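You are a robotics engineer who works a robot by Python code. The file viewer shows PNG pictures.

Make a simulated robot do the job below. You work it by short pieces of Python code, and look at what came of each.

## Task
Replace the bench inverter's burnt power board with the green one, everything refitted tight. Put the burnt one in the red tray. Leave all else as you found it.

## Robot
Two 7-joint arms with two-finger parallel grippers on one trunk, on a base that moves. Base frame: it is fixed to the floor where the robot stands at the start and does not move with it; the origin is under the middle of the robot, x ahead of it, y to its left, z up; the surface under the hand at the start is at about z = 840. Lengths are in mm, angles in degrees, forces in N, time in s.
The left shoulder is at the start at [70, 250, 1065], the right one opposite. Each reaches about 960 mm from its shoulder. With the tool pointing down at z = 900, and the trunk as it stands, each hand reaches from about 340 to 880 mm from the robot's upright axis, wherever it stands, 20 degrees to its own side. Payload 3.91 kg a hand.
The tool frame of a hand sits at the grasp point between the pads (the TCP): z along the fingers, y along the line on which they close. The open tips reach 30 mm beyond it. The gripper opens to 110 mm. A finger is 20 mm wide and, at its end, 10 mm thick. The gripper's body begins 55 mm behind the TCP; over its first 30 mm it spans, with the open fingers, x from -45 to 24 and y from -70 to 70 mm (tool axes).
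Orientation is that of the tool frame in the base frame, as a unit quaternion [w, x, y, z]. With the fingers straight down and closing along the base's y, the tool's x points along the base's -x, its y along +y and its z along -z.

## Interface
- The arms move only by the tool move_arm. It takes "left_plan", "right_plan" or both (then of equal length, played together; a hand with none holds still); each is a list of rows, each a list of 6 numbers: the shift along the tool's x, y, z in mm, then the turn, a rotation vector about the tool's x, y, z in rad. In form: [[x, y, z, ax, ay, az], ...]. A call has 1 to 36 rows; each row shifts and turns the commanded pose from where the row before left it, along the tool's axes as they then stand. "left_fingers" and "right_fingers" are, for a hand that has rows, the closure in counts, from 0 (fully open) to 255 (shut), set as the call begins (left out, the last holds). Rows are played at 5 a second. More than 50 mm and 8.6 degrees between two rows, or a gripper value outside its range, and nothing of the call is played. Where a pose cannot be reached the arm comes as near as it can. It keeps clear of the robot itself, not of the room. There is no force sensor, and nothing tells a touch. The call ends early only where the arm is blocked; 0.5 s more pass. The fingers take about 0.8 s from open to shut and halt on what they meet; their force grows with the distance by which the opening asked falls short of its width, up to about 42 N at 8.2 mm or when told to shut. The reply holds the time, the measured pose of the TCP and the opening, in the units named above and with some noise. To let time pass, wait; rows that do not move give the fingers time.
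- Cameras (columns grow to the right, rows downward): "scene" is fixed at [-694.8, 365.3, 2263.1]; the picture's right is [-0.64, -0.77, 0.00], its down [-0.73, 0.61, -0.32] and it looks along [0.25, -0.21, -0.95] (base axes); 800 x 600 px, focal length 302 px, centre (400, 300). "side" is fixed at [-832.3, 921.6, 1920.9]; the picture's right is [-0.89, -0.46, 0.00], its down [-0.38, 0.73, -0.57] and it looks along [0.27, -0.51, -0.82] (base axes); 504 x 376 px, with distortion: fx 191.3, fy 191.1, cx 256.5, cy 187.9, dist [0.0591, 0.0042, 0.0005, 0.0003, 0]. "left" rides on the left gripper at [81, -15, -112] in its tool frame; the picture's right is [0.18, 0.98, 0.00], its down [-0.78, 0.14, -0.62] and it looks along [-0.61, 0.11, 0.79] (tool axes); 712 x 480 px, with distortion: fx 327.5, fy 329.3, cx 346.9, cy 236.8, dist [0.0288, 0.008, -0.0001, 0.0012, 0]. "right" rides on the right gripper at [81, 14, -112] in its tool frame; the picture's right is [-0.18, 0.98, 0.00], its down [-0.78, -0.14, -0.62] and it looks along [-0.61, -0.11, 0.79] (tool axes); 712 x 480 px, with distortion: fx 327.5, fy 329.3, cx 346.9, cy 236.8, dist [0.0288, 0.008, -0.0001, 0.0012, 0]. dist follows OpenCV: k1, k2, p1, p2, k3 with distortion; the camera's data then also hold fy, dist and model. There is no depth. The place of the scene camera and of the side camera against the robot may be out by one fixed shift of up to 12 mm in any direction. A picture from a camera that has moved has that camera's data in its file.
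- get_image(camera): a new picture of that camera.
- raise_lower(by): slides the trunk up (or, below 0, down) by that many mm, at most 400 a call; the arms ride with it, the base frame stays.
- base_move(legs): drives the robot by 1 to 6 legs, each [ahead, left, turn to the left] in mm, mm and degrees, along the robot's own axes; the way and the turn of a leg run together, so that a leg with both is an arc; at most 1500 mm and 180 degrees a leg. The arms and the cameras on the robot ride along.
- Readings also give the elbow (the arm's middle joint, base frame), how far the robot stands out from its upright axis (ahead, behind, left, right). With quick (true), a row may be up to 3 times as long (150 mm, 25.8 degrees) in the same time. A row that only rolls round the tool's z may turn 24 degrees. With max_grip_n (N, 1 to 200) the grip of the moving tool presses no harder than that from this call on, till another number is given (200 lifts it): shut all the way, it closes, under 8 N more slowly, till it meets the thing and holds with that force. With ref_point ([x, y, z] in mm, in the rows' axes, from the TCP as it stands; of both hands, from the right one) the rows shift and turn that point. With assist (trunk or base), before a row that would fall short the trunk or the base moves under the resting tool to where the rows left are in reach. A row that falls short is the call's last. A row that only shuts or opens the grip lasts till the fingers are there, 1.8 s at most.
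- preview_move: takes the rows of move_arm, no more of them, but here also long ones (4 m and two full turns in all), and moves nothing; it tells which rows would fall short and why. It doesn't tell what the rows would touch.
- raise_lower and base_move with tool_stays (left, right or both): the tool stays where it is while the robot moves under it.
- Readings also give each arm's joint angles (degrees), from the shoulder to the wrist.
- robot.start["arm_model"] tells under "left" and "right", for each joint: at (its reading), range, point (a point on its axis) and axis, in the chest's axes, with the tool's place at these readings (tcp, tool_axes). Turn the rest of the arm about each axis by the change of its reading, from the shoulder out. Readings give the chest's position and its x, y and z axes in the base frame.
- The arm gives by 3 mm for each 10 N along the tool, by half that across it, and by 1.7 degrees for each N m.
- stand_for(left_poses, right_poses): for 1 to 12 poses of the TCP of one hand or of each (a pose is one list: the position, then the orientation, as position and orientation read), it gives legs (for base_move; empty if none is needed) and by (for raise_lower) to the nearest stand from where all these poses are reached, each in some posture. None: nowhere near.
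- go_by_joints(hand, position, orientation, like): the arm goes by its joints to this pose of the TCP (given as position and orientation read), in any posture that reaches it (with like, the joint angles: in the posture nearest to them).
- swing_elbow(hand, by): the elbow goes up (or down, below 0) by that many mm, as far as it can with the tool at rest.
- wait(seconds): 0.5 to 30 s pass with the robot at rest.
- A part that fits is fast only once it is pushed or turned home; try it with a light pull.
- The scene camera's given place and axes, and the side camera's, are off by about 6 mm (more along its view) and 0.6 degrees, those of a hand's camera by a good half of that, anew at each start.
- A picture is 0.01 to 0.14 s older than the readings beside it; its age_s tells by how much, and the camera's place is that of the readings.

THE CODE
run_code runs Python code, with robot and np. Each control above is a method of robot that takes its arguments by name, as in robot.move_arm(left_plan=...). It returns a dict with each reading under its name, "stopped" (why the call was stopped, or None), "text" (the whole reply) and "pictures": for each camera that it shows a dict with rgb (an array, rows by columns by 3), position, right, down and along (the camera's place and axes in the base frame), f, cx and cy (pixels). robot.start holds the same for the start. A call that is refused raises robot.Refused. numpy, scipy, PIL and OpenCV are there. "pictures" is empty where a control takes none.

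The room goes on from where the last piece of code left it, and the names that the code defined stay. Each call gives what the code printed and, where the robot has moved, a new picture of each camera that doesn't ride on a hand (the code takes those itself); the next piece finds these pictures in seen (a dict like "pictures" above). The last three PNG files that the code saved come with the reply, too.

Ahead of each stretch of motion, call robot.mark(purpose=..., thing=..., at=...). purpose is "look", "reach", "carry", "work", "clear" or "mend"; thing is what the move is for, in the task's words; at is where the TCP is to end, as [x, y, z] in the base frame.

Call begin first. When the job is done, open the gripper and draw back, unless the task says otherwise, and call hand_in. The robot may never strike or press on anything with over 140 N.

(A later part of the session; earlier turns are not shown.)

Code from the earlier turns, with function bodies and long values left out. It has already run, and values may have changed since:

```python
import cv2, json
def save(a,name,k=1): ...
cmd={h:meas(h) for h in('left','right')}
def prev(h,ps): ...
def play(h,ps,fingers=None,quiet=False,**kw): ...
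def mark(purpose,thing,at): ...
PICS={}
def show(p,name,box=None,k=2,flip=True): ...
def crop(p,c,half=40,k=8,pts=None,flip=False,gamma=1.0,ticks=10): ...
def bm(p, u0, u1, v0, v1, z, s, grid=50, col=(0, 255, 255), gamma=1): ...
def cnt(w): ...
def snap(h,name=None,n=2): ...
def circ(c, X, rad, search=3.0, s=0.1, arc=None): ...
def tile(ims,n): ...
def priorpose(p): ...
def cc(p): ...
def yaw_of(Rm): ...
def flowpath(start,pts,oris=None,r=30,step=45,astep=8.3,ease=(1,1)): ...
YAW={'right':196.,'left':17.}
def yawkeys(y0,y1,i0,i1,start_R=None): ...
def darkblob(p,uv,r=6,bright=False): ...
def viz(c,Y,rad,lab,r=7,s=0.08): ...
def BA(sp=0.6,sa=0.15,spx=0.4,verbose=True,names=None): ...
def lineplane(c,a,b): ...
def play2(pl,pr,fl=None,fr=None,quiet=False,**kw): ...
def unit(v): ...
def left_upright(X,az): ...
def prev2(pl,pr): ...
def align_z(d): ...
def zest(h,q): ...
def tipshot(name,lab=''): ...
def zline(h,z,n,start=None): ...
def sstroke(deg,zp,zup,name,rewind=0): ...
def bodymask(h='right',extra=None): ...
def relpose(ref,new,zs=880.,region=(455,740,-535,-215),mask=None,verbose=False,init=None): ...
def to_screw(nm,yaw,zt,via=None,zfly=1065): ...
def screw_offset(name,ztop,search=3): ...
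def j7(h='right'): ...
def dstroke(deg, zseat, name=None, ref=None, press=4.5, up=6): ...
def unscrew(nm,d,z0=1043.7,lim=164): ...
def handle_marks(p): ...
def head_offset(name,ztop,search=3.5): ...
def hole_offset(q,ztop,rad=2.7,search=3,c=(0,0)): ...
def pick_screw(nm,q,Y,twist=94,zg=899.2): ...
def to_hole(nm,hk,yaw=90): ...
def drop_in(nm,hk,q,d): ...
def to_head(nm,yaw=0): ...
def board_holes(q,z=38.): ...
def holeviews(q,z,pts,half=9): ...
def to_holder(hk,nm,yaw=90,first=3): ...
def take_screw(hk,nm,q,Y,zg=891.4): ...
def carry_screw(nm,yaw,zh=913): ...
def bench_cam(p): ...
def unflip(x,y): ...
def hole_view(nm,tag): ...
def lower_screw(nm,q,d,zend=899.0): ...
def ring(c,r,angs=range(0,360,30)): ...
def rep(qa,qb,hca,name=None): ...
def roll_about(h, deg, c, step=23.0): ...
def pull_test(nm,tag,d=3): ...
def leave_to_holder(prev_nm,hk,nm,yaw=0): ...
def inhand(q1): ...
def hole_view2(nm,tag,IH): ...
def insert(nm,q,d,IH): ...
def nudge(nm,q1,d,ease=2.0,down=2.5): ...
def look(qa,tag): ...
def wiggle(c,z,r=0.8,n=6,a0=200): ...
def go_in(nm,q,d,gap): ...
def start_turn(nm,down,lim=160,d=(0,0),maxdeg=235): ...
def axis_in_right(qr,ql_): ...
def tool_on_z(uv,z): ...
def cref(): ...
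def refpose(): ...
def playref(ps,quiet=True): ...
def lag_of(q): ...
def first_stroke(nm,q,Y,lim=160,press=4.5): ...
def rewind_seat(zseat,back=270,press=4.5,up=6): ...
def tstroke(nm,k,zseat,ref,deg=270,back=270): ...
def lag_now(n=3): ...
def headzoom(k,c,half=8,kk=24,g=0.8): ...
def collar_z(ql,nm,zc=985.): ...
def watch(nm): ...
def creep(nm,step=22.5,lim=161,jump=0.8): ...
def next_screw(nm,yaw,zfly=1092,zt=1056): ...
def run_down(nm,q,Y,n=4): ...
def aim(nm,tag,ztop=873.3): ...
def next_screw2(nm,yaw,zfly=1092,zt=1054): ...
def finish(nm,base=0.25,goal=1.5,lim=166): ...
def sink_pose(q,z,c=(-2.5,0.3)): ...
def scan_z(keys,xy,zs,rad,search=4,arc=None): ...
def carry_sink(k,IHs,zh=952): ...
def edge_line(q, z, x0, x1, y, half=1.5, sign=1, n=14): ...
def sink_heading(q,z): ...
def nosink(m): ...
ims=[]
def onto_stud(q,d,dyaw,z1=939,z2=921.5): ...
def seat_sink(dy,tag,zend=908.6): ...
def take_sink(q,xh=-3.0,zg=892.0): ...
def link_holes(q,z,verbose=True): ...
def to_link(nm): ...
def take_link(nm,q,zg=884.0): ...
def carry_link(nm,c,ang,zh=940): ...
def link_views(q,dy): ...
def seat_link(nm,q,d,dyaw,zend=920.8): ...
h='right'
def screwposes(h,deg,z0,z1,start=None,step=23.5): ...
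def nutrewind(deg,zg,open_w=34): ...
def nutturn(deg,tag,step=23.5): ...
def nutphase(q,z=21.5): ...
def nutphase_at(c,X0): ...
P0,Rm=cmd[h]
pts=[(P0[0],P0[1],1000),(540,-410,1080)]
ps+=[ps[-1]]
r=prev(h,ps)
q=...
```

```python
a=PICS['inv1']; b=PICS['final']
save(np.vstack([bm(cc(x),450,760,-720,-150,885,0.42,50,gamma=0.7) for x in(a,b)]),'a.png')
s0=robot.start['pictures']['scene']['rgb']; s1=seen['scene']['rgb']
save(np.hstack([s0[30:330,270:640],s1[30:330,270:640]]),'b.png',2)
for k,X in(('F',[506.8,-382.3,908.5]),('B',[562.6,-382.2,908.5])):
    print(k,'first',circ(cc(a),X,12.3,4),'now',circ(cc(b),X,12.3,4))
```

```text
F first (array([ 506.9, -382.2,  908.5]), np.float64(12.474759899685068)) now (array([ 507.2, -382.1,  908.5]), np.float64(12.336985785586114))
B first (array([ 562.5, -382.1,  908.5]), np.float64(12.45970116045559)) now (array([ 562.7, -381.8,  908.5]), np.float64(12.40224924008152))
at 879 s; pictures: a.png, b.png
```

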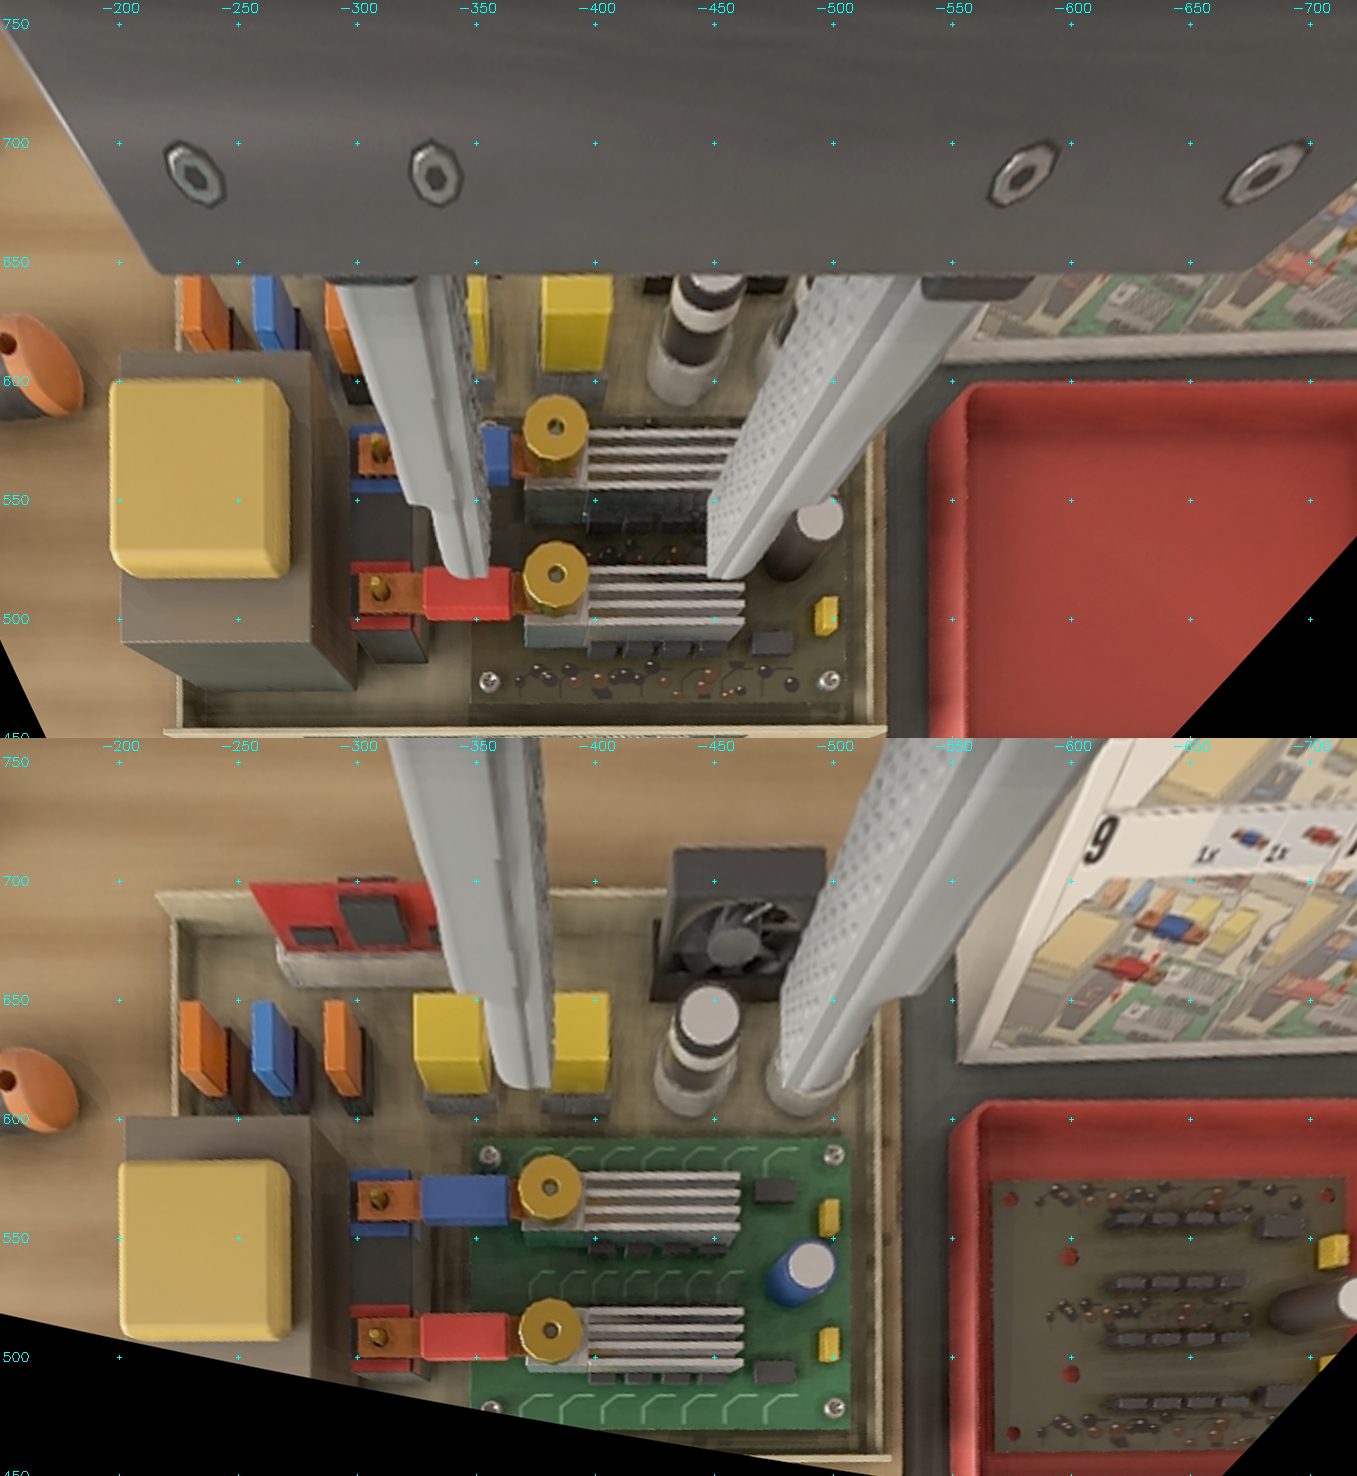

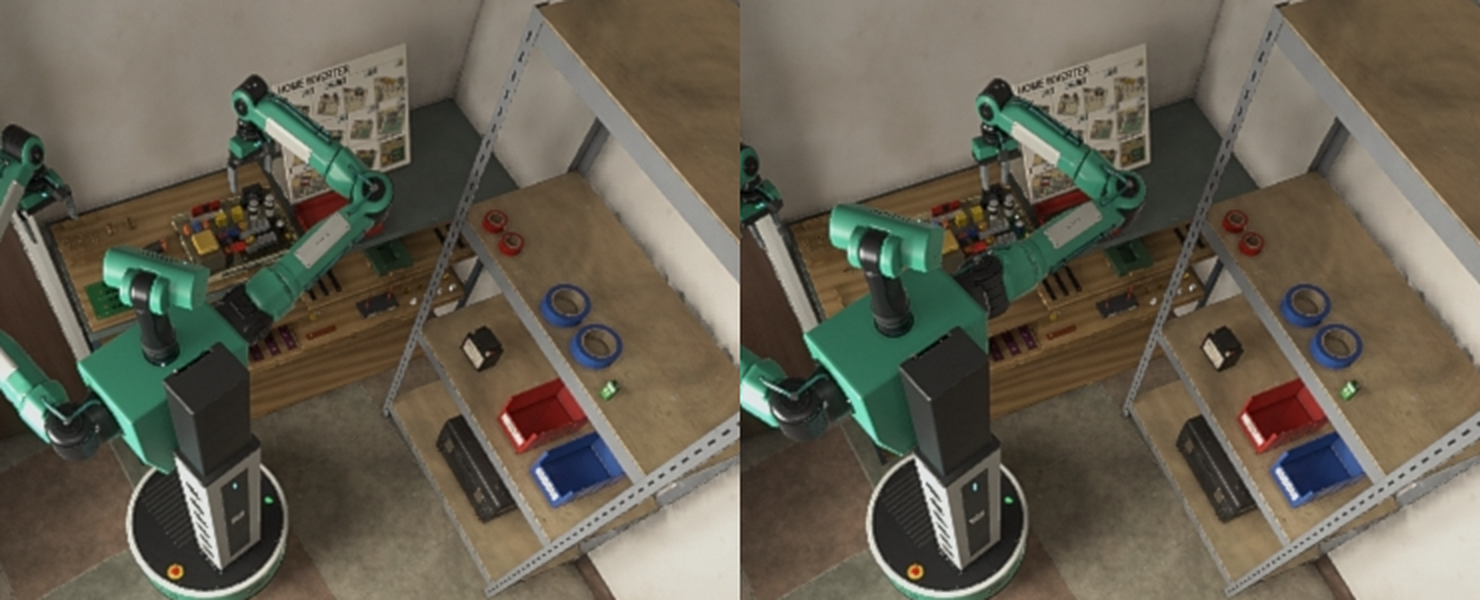

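```python
ks=['inv1','nf0','bb0','bb2','bb3','bb4','bb5','empty','nB_h968','final']
for k in ks: print(k,priorpose(PICS[k])[0],round(yaw_of(priorpose(PICS[k])[1])),PICS[k]['t'])
ims=[]
for k in ks:
    im=bm(cc(PICS[k]),430,650,-770,-500,868,0.6,50,gamma=0.7); cv2.putText(im,k,(150,40),0,0.8,(255,255,0),2); ims.append(im)
save(tile(ims,4),'a.png')
```

```text
Traceback (most recent call last):
  File "code216", line 2, in <module>
    for k in ks: print(k,priorpose(PICS[k])[0],round(yaw_of(priorpose(PICS[k])[1])),PICS[k]['t'])
                                                                                    ~~~~~~~^^^^^
KeyError: 't'
at 879 s; pictures: none, as the robot has not moved
```

```python
for k in ks: print(k,priorpose(PICS[k])[0],round(yaw_of(priorpose(PICS[k])[1])),PICS[k].get('t'))
ims=[]
for k in ks:
    im=bm(cc(PICS[k]),430,650,-770,-500,868,0.6,50,gamma=0.7); cv2.putText(im,k,(150,40),0,0.8,(255,255,0),2); ims.append(im)
save(tile(ims,4),'a.png')
```

```text
inv1 [ 477.6 -388.7 1011.5] 0 None
nf0 [ 509.1 -382.8  946. ] -120 8.5
bb0 [ 536.7 -487.9  935.6] 0 419.2
bb2 [ 533.4 -486.5  919.7] 0 422.0
bb3 [ 535.7 -487.7  956.7] 0 423.7
bb4 [ 524.9 -735.   892.7] 0 426.1
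bb5 [ 525.5 -733.4  881.5] 0 428.2
empty [ 514.7 -440.   985.8] 0 431.8
nB_h968 [ 563.  -384.   969.2] -160 783.4
final [ 538.8 -411.2 1078.9] 0 879.3
at 879 s; pictures: a.png
```

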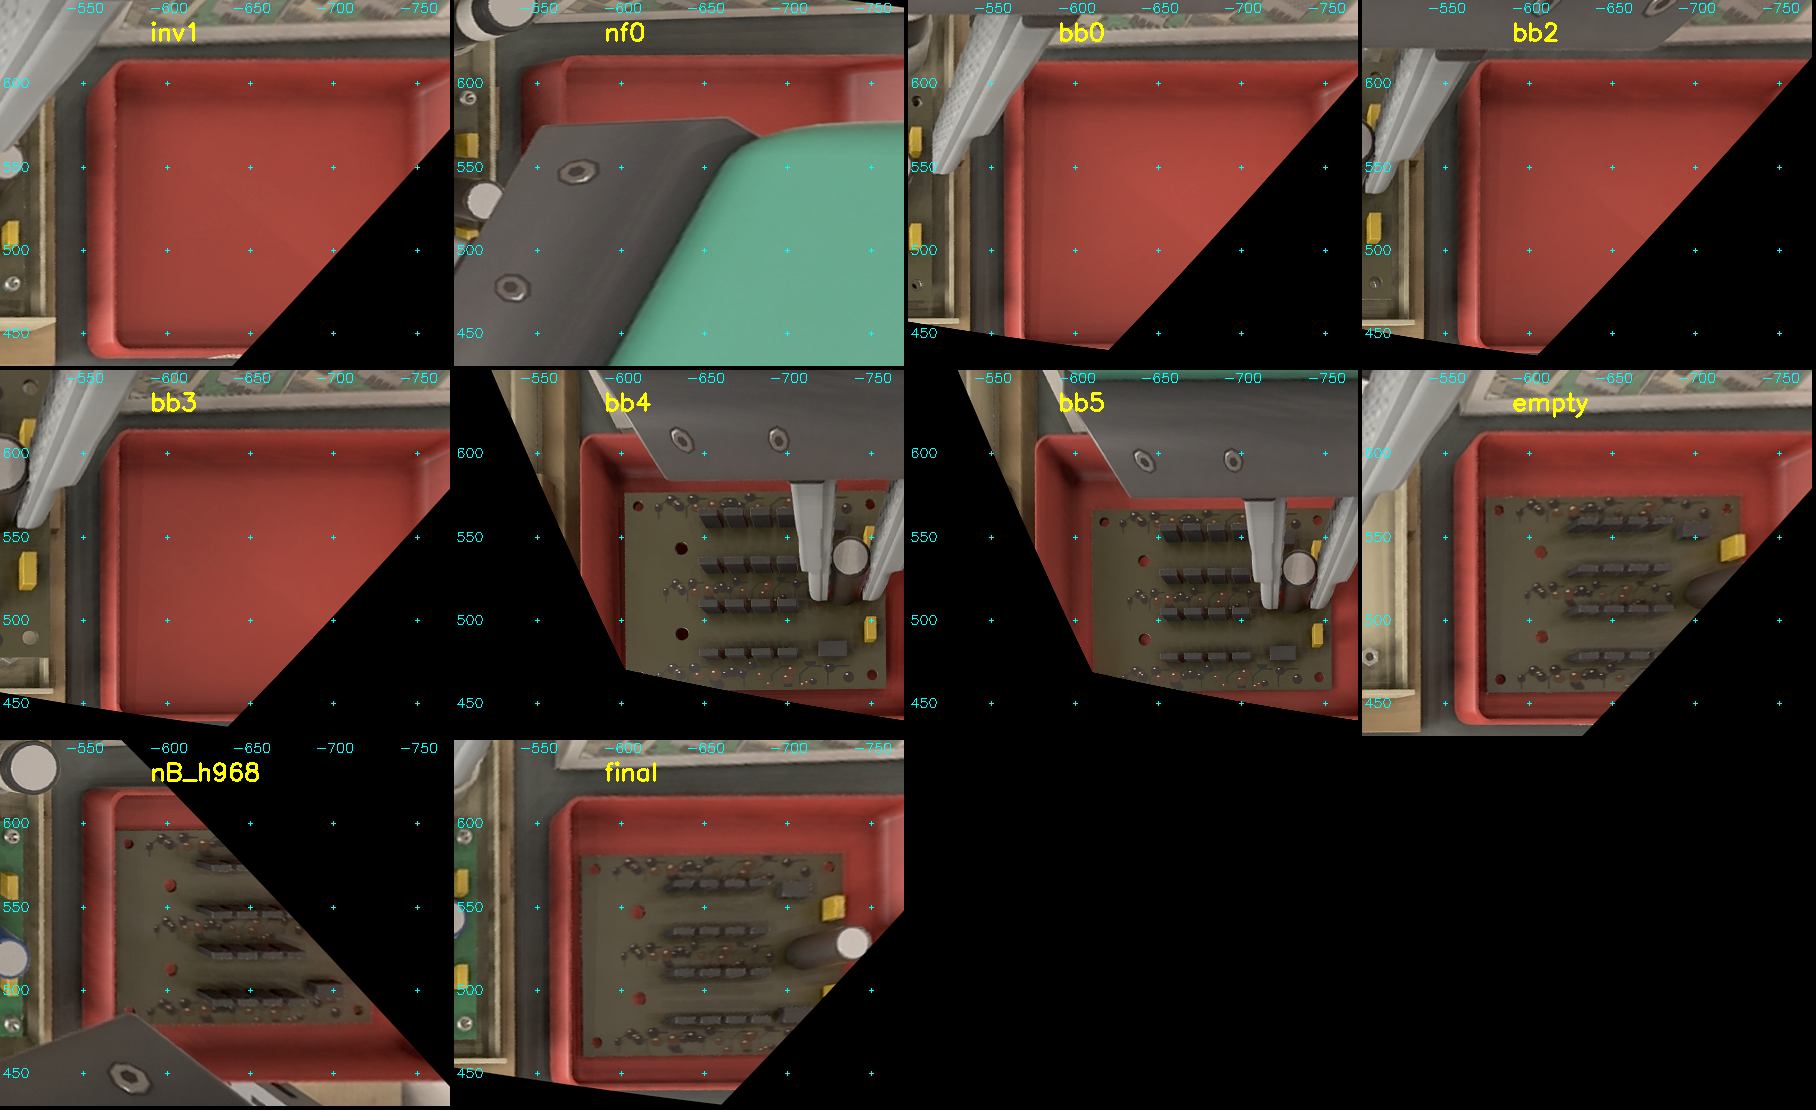

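Request:
hand_in()

```text
Handed in.
```

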